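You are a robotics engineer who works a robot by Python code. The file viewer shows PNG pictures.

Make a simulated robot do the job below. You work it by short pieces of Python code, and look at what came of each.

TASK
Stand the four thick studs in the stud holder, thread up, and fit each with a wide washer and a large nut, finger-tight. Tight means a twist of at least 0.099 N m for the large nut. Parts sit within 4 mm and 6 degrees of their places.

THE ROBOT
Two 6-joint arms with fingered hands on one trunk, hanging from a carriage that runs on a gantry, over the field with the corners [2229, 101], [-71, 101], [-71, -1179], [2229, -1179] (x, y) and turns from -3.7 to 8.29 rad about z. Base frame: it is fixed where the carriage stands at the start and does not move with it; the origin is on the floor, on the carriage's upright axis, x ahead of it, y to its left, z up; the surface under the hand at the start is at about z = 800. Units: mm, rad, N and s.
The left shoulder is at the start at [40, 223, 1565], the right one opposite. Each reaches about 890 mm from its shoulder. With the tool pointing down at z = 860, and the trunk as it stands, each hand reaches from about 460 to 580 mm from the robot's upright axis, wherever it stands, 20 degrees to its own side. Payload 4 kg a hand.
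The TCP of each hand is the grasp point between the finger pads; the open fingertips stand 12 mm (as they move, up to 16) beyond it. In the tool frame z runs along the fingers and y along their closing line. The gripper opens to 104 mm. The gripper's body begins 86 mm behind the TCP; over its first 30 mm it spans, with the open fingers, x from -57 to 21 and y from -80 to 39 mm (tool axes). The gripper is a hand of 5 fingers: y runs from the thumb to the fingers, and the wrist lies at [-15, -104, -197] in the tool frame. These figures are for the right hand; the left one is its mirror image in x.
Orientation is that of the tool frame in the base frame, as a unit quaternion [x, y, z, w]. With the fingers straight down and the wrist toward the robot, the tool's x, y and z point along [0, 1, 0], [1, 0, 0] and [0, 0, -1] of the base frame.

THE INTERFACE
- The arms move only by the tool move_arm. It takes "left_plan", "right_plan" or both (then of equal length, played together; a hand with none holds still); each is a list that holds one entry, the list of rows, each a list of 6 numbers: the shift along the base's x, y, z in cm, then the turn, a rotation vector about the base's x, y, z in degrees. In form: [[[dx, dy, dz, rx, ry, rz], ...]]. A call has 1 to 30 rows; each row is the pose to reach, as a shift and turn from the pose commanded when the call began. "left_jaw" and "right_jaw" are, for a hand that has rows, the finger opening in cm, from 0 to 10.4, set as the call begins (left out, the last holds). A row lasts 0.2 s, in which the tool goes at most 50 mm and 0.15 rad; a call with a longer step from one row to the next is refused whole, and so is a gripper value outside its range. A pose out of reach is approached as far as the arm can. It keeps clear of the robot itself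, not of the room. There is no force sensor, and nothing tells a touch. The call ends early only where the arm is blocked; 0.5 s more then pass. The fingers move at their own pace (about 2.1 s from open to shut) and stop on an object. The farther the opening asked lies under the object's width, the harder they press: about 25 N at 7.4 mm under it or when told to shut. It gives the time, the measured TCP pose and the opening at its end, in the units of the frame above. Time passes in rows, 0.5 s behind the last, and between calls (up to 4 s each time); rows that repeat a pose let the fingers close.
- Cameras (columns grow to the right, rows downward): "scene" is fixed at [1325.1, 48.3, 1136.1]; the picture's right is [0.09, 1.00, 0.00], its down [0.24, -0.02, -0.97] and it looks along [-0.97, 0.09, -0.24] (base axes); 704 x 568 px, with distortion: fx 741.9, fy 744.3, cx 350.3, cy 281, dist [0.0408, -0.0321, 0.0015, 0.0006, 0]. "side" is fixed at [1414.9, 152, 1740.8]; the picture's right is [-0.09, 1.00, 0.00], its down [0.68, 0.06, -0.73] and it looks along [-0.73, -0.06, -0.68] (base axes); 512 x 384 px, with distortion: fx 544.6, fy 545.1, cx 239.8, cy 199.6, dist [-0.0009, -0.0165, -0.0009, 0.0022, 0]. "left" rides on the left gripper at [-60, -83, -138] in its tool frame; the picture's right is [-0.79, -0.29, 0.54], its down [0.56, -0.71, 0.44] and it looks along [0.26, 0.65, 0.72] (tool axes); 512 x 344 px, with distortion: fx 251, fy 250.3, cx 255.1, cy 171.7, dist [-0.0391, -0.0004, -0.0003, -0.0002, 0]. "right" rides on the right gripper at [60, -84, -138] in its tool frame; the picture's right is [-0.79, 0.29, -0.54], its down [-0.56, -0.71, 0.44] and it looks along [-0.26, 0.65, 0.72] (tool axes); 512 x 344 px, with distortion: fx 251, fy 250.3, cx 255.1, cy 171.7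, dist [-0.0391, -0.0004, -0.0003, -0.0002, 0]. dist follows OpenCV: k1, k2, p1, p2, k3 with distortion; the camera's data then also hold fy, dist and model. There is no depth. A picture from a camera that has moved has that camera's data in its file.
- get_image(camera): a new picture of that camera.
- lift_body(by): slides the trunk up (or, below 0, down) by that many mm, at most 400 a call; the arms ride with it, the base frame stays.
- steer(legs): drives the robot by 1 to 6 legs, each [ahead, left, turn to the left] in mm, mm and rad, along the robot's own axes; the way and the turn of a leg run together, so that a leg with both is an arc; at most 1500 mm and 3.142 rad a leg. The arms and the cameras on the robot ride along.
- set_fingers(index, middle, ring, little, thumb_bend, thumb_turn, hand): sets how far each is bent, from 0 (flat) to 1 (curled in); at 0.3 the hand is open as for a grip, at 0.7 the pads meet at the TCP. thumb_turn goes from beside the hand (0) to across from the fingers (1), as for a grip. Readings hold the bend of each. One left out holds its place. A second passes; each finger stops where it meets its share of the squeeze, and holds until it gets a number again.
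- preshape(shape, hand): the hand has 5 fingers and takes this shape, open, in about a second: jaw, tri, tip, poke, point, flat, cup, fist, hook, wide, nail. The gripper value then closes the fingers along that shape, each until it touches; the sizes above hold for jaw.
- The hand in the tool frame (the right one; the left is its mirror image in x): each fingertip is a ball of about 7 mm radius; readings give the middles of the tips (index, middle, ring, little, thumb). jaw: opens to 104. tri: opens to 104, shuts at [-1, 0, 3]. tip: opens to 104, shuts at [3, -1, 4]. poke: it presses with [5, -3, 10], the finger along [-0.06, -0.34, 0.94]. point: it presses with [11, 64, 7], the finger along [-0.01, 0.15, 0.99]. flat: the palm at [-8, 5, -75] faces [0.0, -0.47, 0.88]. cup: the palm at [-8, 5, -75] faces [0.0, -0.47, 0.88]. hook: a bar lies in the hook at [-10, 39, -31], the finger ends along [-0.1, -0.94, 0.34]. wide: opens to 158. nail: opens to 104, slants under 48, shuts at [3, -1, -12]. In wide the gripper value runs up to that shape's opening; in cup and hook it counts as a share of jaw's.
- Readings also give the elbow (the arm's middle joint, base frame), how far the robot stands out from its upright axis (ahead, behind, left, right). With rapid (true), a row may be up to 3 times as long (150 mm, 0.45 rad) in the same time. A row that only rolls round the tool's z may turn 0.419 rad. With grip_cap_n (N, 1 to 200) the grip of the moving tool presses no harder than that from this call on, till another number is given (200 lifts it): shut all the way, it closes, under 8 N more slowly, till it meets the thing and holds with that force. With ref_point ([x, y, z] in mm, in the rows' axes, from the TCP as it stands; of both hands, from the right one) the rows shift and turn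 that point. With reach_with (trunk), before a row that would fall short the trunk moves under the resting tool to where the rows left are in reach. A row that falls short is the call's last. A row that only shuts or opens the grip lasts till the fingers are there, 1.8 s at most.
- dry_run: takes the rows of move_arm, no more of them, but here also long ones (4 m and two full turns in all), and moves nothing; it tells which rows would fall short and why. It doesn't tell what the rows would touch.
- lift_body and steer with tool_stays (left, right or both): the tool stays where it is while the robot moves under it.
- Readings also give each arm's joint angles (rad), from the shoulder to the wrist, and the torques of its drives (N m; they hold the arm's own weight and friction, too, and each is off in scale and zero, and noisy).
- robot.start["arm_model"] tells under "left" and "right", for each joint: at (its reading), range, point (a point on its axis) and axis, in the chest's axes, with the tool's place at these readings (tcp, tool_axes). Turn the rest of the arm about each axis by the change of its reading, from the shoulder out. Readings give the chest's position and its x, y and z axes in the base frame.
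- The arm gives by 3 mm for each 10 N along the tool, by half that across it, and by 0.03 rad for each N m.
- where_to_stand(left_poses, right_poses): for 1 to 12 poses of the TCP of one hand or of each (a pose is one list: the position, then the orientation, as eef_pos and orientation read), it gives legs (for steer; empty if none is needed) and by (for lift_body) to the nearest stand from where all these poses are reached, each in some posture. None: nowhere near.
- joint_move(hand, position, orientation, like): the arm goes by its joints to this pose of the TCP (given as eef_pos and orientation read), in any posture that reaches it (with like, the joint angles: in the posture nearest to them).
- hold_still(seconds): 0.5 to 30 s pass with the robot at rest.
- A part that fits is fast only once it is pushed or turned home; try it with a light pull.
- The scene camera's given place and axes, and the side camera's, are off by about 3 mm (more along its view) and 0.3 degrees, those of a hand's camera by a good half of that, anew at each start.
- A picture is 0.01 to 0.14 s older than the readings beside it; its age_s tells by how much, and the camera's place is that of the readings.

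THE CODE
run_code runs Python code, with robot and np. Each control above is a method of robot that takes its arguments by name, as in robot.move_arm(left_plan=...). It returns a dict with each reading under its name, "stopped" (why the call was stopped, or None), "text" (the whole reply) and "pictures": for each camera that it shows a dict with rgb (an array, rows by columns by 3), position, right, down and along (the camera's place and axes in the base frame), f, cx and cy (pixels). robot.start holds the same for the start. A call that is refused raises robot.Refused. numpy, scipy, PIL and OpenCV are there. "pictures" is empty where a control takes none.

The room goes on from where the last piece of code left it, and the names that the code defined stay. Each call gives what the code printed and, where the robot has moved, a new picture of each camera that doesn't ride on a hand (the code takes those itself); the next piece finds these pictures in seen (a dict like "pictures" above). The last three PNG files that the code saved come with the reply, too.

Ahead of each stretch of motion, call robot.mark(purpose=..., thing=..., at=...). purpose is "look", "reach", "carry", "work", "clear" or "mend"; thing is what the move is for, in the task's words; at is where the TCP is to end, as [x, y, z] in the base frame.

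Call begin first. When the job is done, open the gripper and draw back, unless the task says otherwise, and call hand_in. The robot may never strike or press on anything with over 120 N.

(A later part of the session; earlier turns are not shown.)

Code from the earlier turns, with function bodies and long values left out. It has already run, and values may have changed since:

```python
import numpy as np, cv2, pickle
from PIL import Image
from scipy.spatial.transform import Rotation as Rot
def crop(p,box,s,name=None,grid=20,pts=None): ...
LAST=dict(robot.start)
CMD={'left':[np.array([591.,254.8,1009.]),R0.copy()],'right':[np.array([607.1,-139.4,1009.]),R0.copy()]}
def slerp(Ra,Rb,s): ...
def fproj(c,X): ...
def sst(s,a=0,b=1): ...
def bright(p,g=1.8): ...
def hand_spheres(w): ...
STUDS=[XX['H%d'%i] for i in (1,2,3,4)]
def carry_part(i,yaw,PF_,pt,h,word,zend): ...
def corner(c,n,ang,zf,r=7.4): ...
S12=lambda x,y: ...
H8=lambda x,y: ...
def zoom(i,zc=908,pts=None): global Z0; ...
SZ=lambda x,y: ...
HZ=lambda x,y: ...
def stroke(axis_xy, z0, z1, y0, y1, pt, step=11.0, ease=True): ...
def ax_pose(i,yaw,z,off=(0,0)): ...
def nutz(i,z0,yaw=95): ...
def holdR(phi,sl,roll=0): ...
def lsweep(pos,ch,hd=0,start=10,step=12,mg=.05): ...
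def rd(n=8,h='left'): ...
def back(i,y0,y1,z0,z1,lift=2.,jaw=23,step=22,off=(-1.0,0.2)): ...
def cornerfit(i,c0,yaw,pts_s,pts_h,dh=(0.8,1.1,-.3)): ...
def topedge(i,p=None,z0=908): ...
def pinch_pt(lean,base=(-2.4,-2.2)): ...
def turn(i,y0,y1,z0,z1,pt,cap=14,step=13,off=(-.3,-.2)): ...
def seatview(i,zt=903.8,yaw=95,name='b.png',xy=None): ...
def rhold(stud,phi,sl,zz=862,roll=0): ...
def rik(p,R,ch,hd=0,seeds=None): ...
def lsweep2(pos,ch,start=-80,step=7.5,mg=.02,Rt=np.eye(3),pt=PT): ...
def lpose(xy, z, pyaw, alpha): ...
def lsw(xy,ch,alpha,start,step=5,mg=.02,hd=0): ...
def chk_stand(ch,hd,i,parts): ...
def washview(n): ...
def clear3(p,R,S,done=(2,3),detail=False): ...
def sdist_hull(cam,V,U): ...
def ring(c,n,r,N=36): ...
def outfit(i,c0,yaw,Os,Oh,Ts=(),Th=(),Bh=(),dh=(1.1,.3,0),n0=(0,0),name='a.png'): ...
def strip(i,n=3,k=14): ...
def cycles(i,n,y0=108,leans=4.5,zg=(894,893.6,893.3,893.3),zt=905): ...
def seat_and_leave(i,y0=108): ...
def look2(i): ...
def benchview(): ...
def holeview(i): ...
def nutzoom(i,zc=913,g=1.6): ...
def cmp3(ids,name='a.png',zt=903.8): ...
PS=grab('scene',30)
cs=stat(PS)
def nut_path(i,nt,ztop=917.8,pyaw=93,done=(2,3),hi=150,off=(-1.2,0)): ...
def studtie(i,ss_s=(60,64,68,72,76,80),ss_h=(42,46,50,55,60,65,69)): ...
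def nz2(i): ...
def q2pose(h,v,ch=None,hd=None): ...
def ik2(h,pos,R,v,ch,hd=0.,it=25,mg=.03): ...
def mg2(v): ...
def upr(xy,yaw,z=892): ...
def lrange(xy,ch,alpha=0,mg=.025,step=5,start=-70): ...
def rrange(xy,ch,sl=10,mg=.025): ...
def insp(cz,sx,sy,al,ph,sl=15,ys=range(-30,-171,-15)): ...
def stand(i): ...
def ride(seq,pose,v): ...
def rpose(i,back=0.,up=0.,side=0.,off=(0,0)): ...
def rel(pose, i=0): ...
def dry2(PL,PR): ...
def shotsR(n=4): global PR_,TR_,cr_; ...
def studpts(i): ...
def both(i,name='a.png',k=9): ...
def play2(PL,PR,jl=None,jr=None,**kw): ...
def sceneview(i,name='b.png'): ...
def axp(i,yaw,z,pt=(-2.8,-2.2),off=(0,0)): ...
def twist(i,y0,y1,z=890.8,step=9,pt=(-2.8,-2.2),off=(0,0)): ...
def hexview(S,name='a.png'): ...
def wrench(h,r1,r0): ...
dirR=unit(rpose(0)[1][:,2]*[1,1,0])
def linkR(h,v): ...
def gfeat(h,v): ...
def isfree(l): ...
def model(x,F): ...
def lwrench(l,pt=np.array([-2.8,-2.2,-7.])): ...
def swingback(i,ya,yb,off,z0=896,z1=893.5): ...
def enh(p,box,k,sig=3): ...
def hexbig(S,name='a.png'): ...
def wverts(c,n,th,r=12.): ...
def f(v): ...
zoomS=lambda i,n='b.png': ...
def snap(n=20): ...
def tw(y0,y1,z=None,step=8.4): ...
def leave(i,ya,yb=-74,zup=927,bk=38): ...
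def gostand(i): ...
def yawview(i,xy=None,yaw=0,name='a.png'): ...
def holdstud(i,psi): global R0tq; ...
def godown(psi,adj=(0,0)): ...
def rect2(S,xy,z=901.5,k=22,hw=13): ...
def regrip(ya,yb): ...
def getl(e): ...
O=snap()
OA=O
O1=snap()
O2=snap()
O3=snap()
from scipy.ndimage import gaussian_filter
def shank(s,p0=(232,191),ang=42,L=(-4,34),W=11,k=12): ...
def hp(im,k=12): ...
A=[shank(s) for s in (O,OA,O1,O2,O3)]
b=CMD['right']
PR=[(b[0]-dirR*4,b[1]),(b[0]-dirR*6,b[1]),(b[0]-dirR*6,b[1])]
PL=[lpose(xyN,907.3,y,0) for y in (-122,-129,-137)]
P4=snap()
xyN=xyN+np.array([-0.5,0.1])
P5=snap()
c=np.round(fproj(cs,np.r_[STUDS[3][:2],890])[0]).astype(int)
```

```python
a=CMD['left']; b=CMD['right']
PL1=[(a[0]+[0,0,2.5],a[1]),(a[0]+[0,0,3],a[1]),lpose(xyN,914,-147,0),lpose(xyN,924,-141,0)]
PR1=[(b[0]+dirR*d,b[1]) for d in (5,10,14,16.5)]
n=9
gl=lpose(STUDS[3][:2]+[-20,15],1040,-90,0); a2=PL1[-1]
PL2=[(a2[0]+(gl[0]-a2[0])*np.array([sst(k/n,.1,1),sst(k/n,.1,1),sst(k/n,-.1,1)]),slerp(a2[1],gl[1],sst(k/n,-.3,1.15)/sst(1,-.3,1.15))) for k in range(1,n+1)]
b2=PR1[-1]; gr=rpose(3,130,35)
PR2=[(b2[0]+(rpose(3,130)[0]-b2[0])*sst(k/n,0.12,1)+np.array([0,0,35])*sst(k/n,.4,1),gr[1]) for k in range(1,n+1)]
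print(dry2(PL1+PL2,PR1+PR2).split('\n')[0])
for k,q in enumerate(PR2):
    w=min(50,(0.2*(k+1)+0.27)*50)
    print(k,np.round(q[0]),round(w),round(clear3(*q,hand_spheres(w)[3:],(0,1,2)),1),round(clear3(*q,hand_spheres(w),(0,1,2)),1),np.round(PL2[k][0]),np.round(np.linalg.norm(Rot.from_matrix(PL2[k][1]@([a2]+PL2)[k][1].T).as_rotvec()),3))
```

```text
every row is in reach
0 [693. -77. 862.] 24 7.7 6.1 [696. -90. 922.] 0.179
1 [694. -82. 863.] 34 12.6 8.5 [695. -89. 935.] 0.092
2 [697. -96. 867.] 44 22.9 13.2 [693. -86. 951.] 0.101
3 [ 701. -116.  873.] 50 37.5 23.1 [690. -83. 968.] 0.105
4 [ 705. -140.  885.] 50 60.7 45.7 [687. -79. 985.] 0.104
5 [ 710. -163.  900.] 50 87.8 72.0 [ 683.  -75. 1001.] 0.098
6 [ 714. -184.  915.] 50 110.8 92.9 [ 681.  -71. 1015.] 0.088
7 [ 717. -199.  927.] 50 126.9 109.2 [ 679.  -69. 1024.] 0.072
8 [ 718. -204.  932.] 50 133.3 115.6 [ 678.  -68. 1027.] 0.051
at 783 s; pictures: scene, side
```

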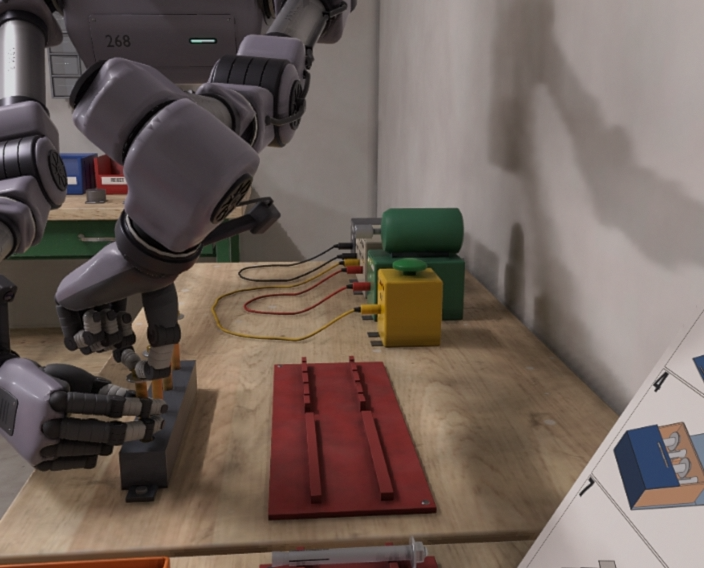

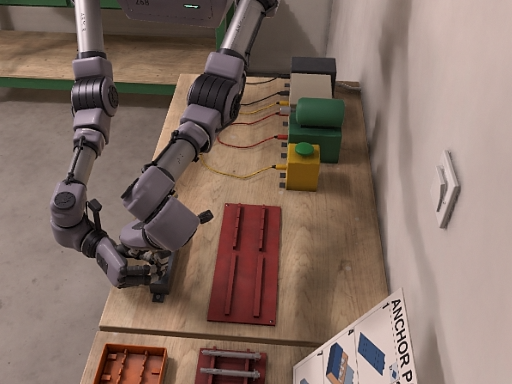

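```python
PL2=[(PL2[k-1][0],slerp(a2[1],gl[1],k/n)) for k in range(1,n+1)]
txt=dry2(PL1+PL2,PR1+PR2).split('\n')[0]; assert txt.startswith('every'),txt
robot.mark(purpose='clear',thing='large nut and thick stud',at=gl[0].tolist())
r=play2(PL1,PR1,jl=24)
assert r['stopped'] is None and LAST['left_gripper_width']>18, r['text']
r=play2(PL2,PR2,jl=50,jr=50)
print(r['stopped'])
F=snap()
cmp3([0,1],'a.png'); cmp3([2,3],'b.png')
Image.fromarray(np.hstack([cv2.resize(F[k]['rgb'],None,fx=1.9,fy=1.9,interpolation=cv2.INTER_CUBIC) for k in (0,1)])).save('c.png')
```

```text
t 784.6 left pos [695.7 -90.5 909.9] err [-0.18 -0.63 -1.  ] roterr [ 0.06  0.12 -0.15] w 23.5 q [0.869, -0.126, 0.0, 0.916, 0.625, -1.984, -1.7] chest [114.1, -112.2, 1299.8]
t 784.6 right pos [691.9 -70.9 862.3] err [-1.37  6.26  0.14] roterr [0.27 0.15 0.04] w 0.0 q [0.559, -0.243, 0.0, 0.852, 1.21, -1.065, -0.209] chest [114.1, -112.2, 1299.8]
t 787.5 left pos [ 677.2  -66.2 1026.5] err [-0.66  1.53 -0.4 ] roterr [-0.24 -0.08 -0.16] w 49.5 q [0.604, -0.113, 0.0, 1.799, 0.572, -1.979, -0.723] chest [114.8, -115.5, 1299.9]
t 787.5 right pos [ 719.  -204.1  932.1] err [1.03 0.12 0.26] roterr [0.04 0.01 0.06] w 49.8 q [0.606, -0.03, 0.0, 1.044, 1.3, -1.25, -0.005] chest [114.8, -115.5, 1299.9]
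None
at 788 s; pictures: scene, side, a.png, b.png, c.png
```

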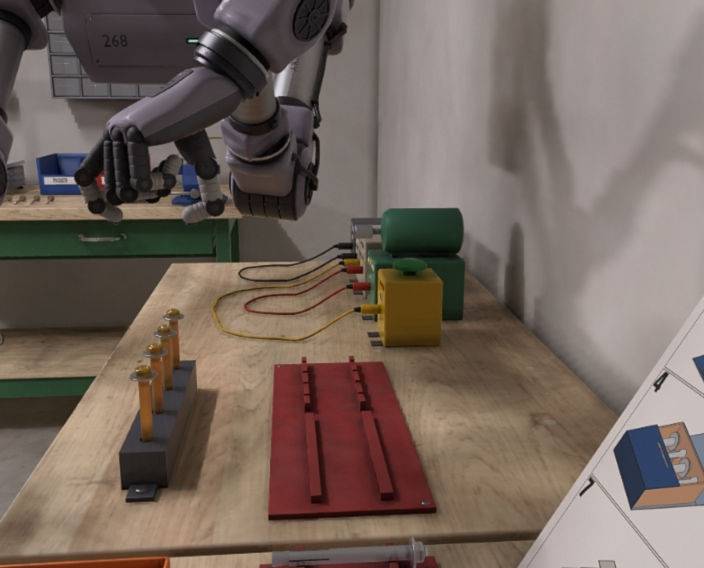

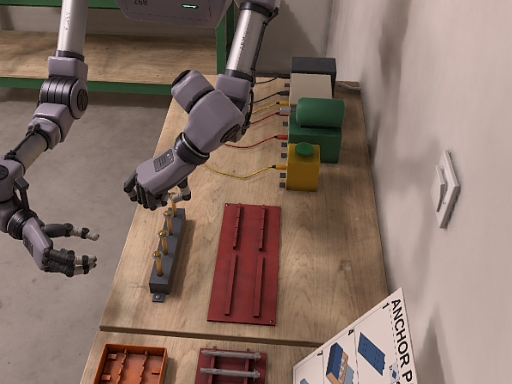

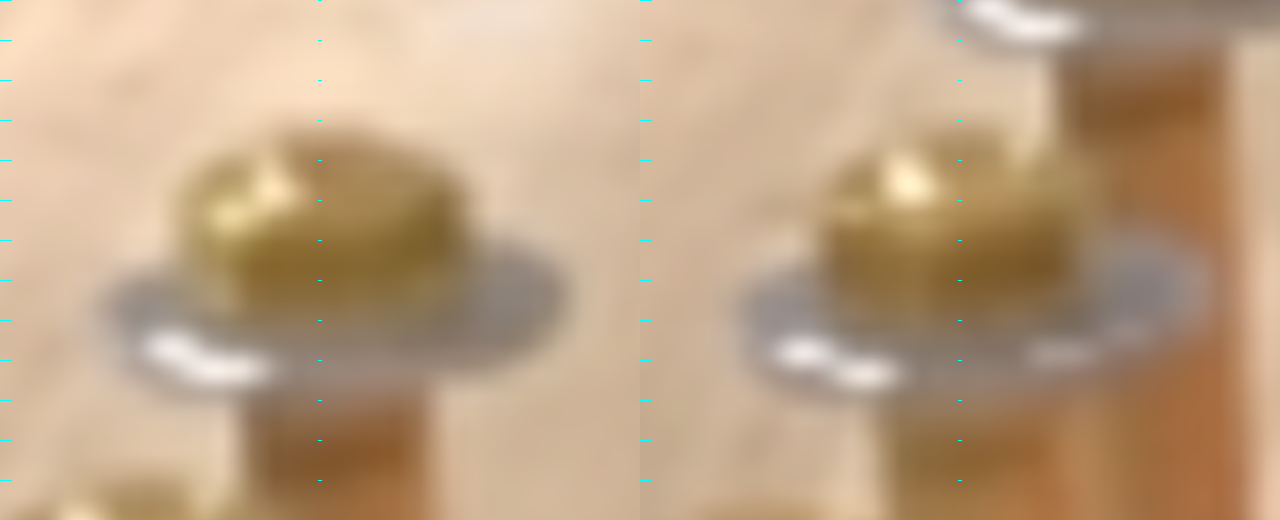

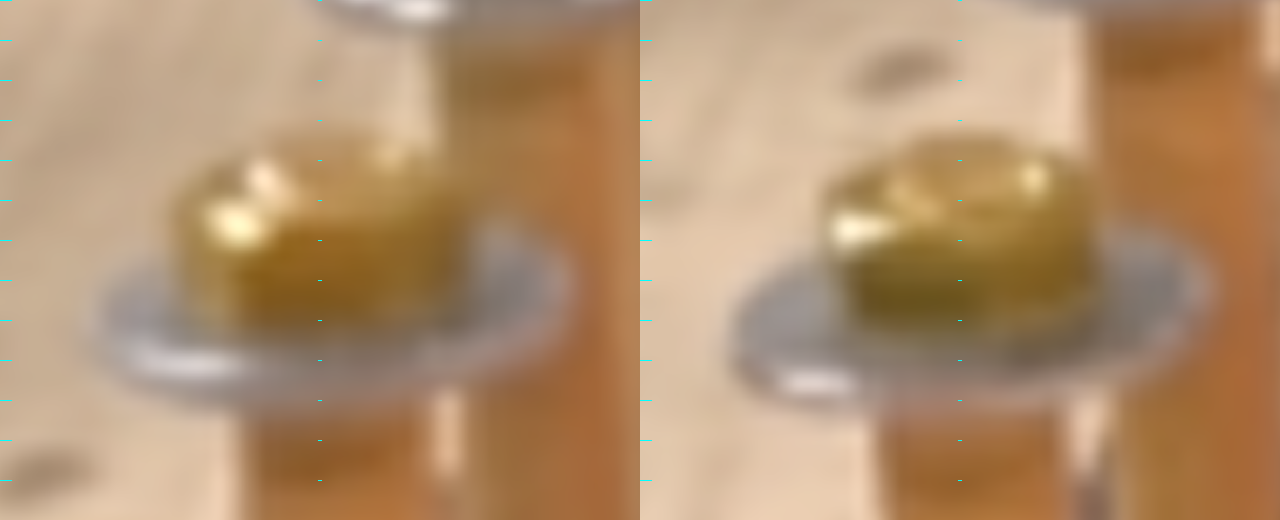

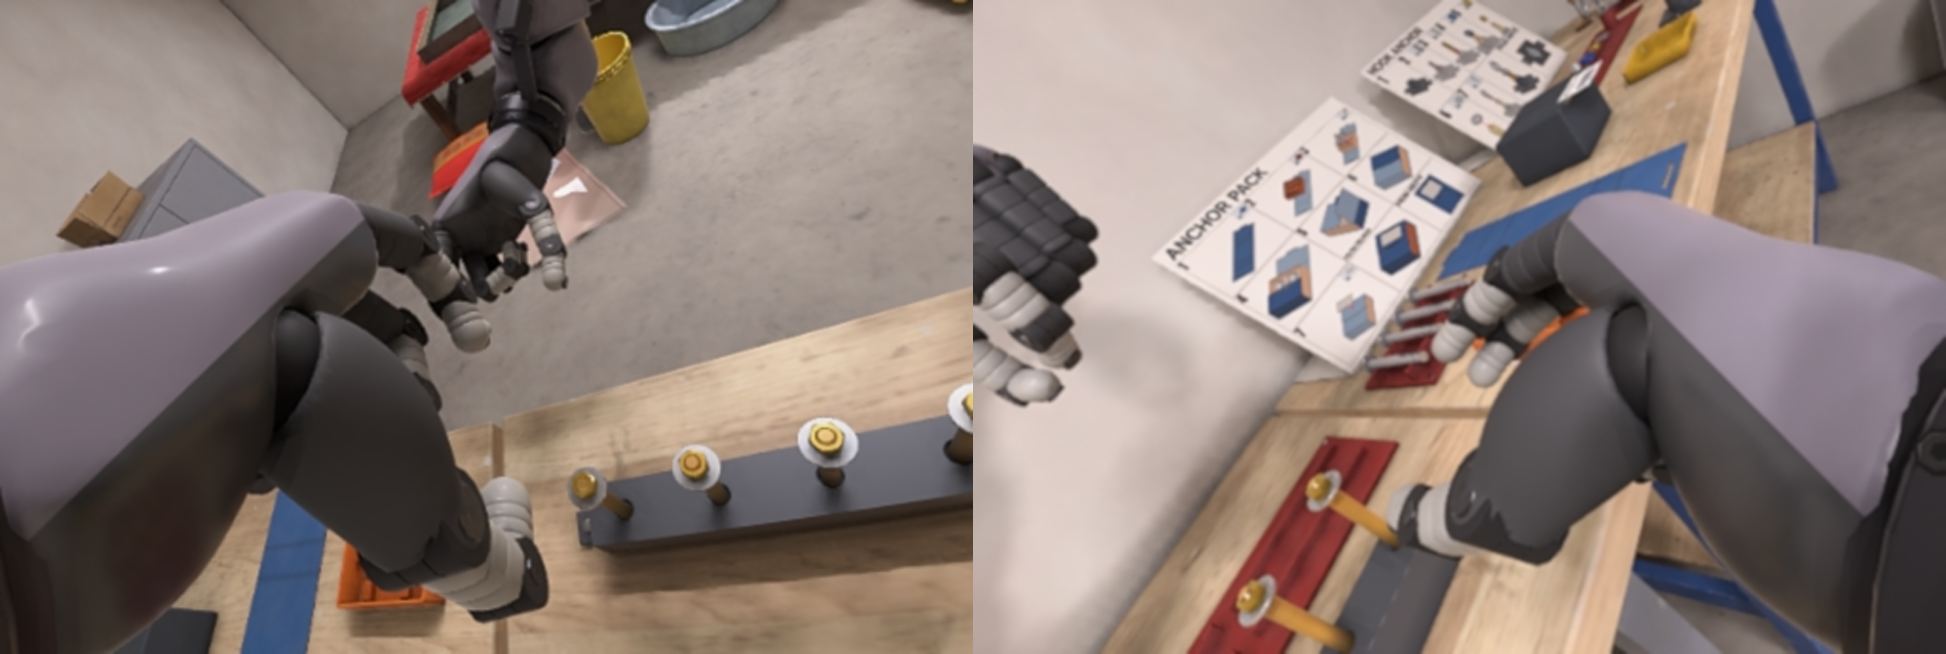

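```python
S0=robot.start['pictures']
s1=robot.get_image(camera='scene')['pictures']['scene']['rgb']; s2=robot.get_image(camera='side')['pictures']['side']['rgb']
Image.fromarray(np.hstack([S0['scene']['rgb'],s1])).save('a.png')
Image.fromarray(cv2.resize(np.hstack([S0['side']['rgb'],s2]),None,fx=1.8,fy=1.8,interpolation=cv2.INTER_CUBIC)).save('b.png')
pts=np.vstack([[np.r_[s[:2],z] for z in (836.5,860,880,897,906)] for s in STUDS])
Image.fromarray(crop(bright(PS,1.3),(110,295,210,460),7,None,20,pts=fproj(cs,pts))).save('c.png')
```

```text
at 788 s; pictures: a.png, b.png, c.png
```

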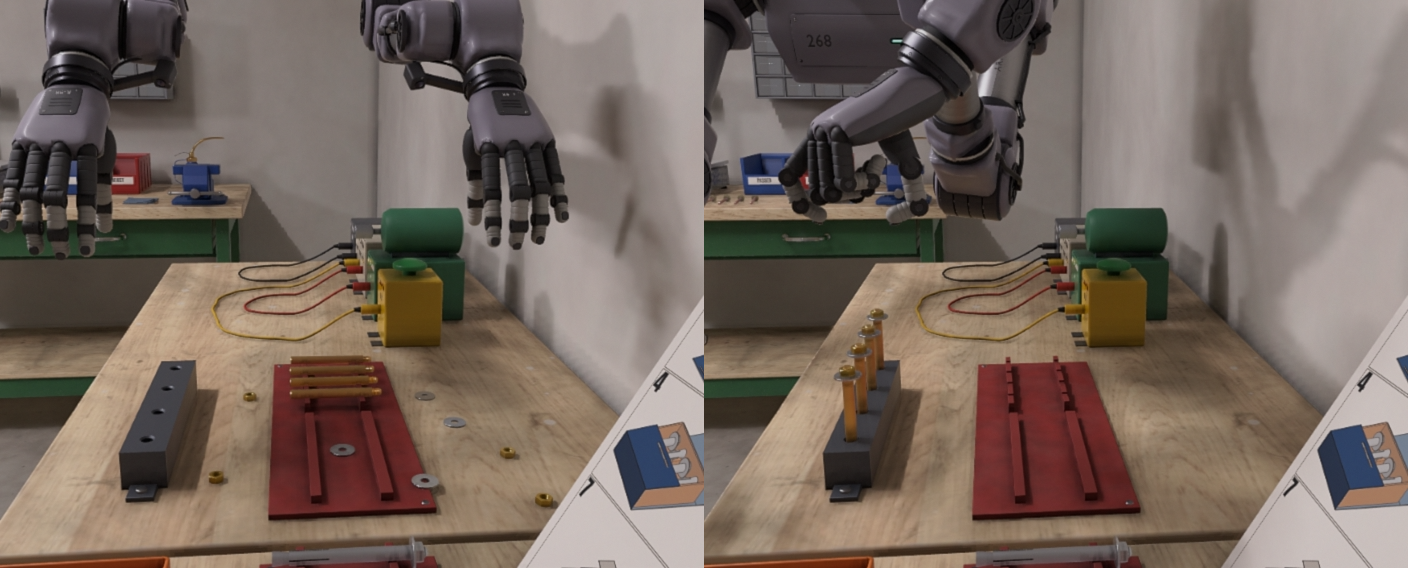

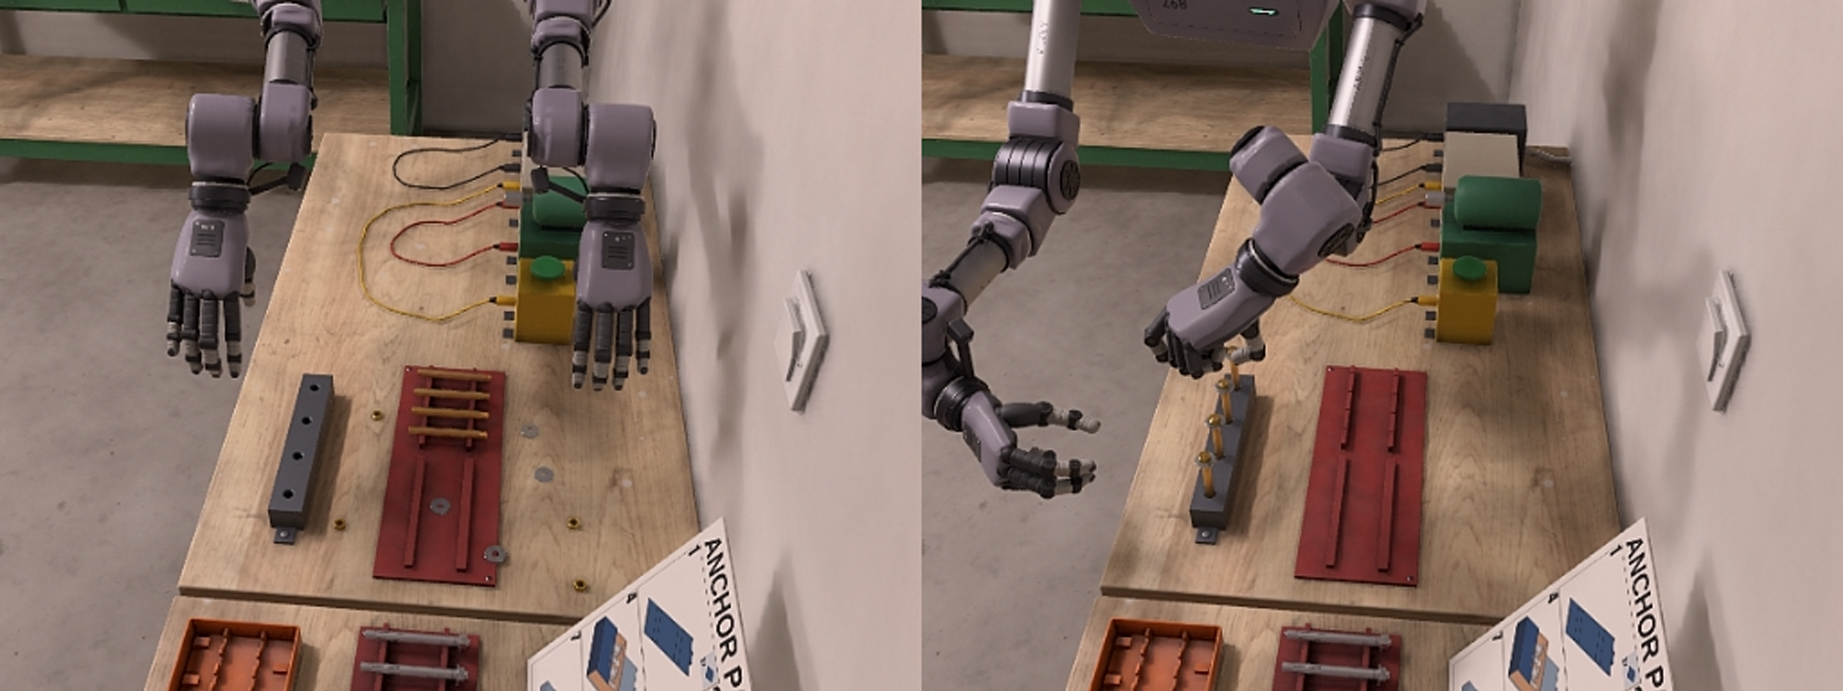

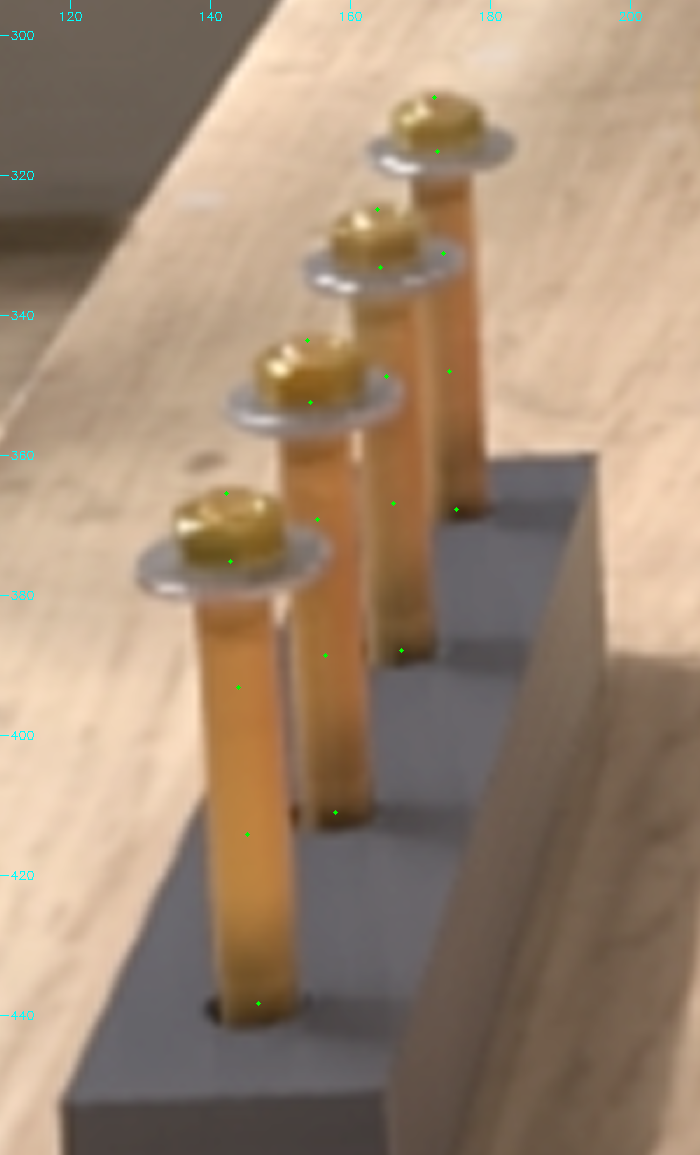

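Request:
hand_in()

```text
Handed in.
```

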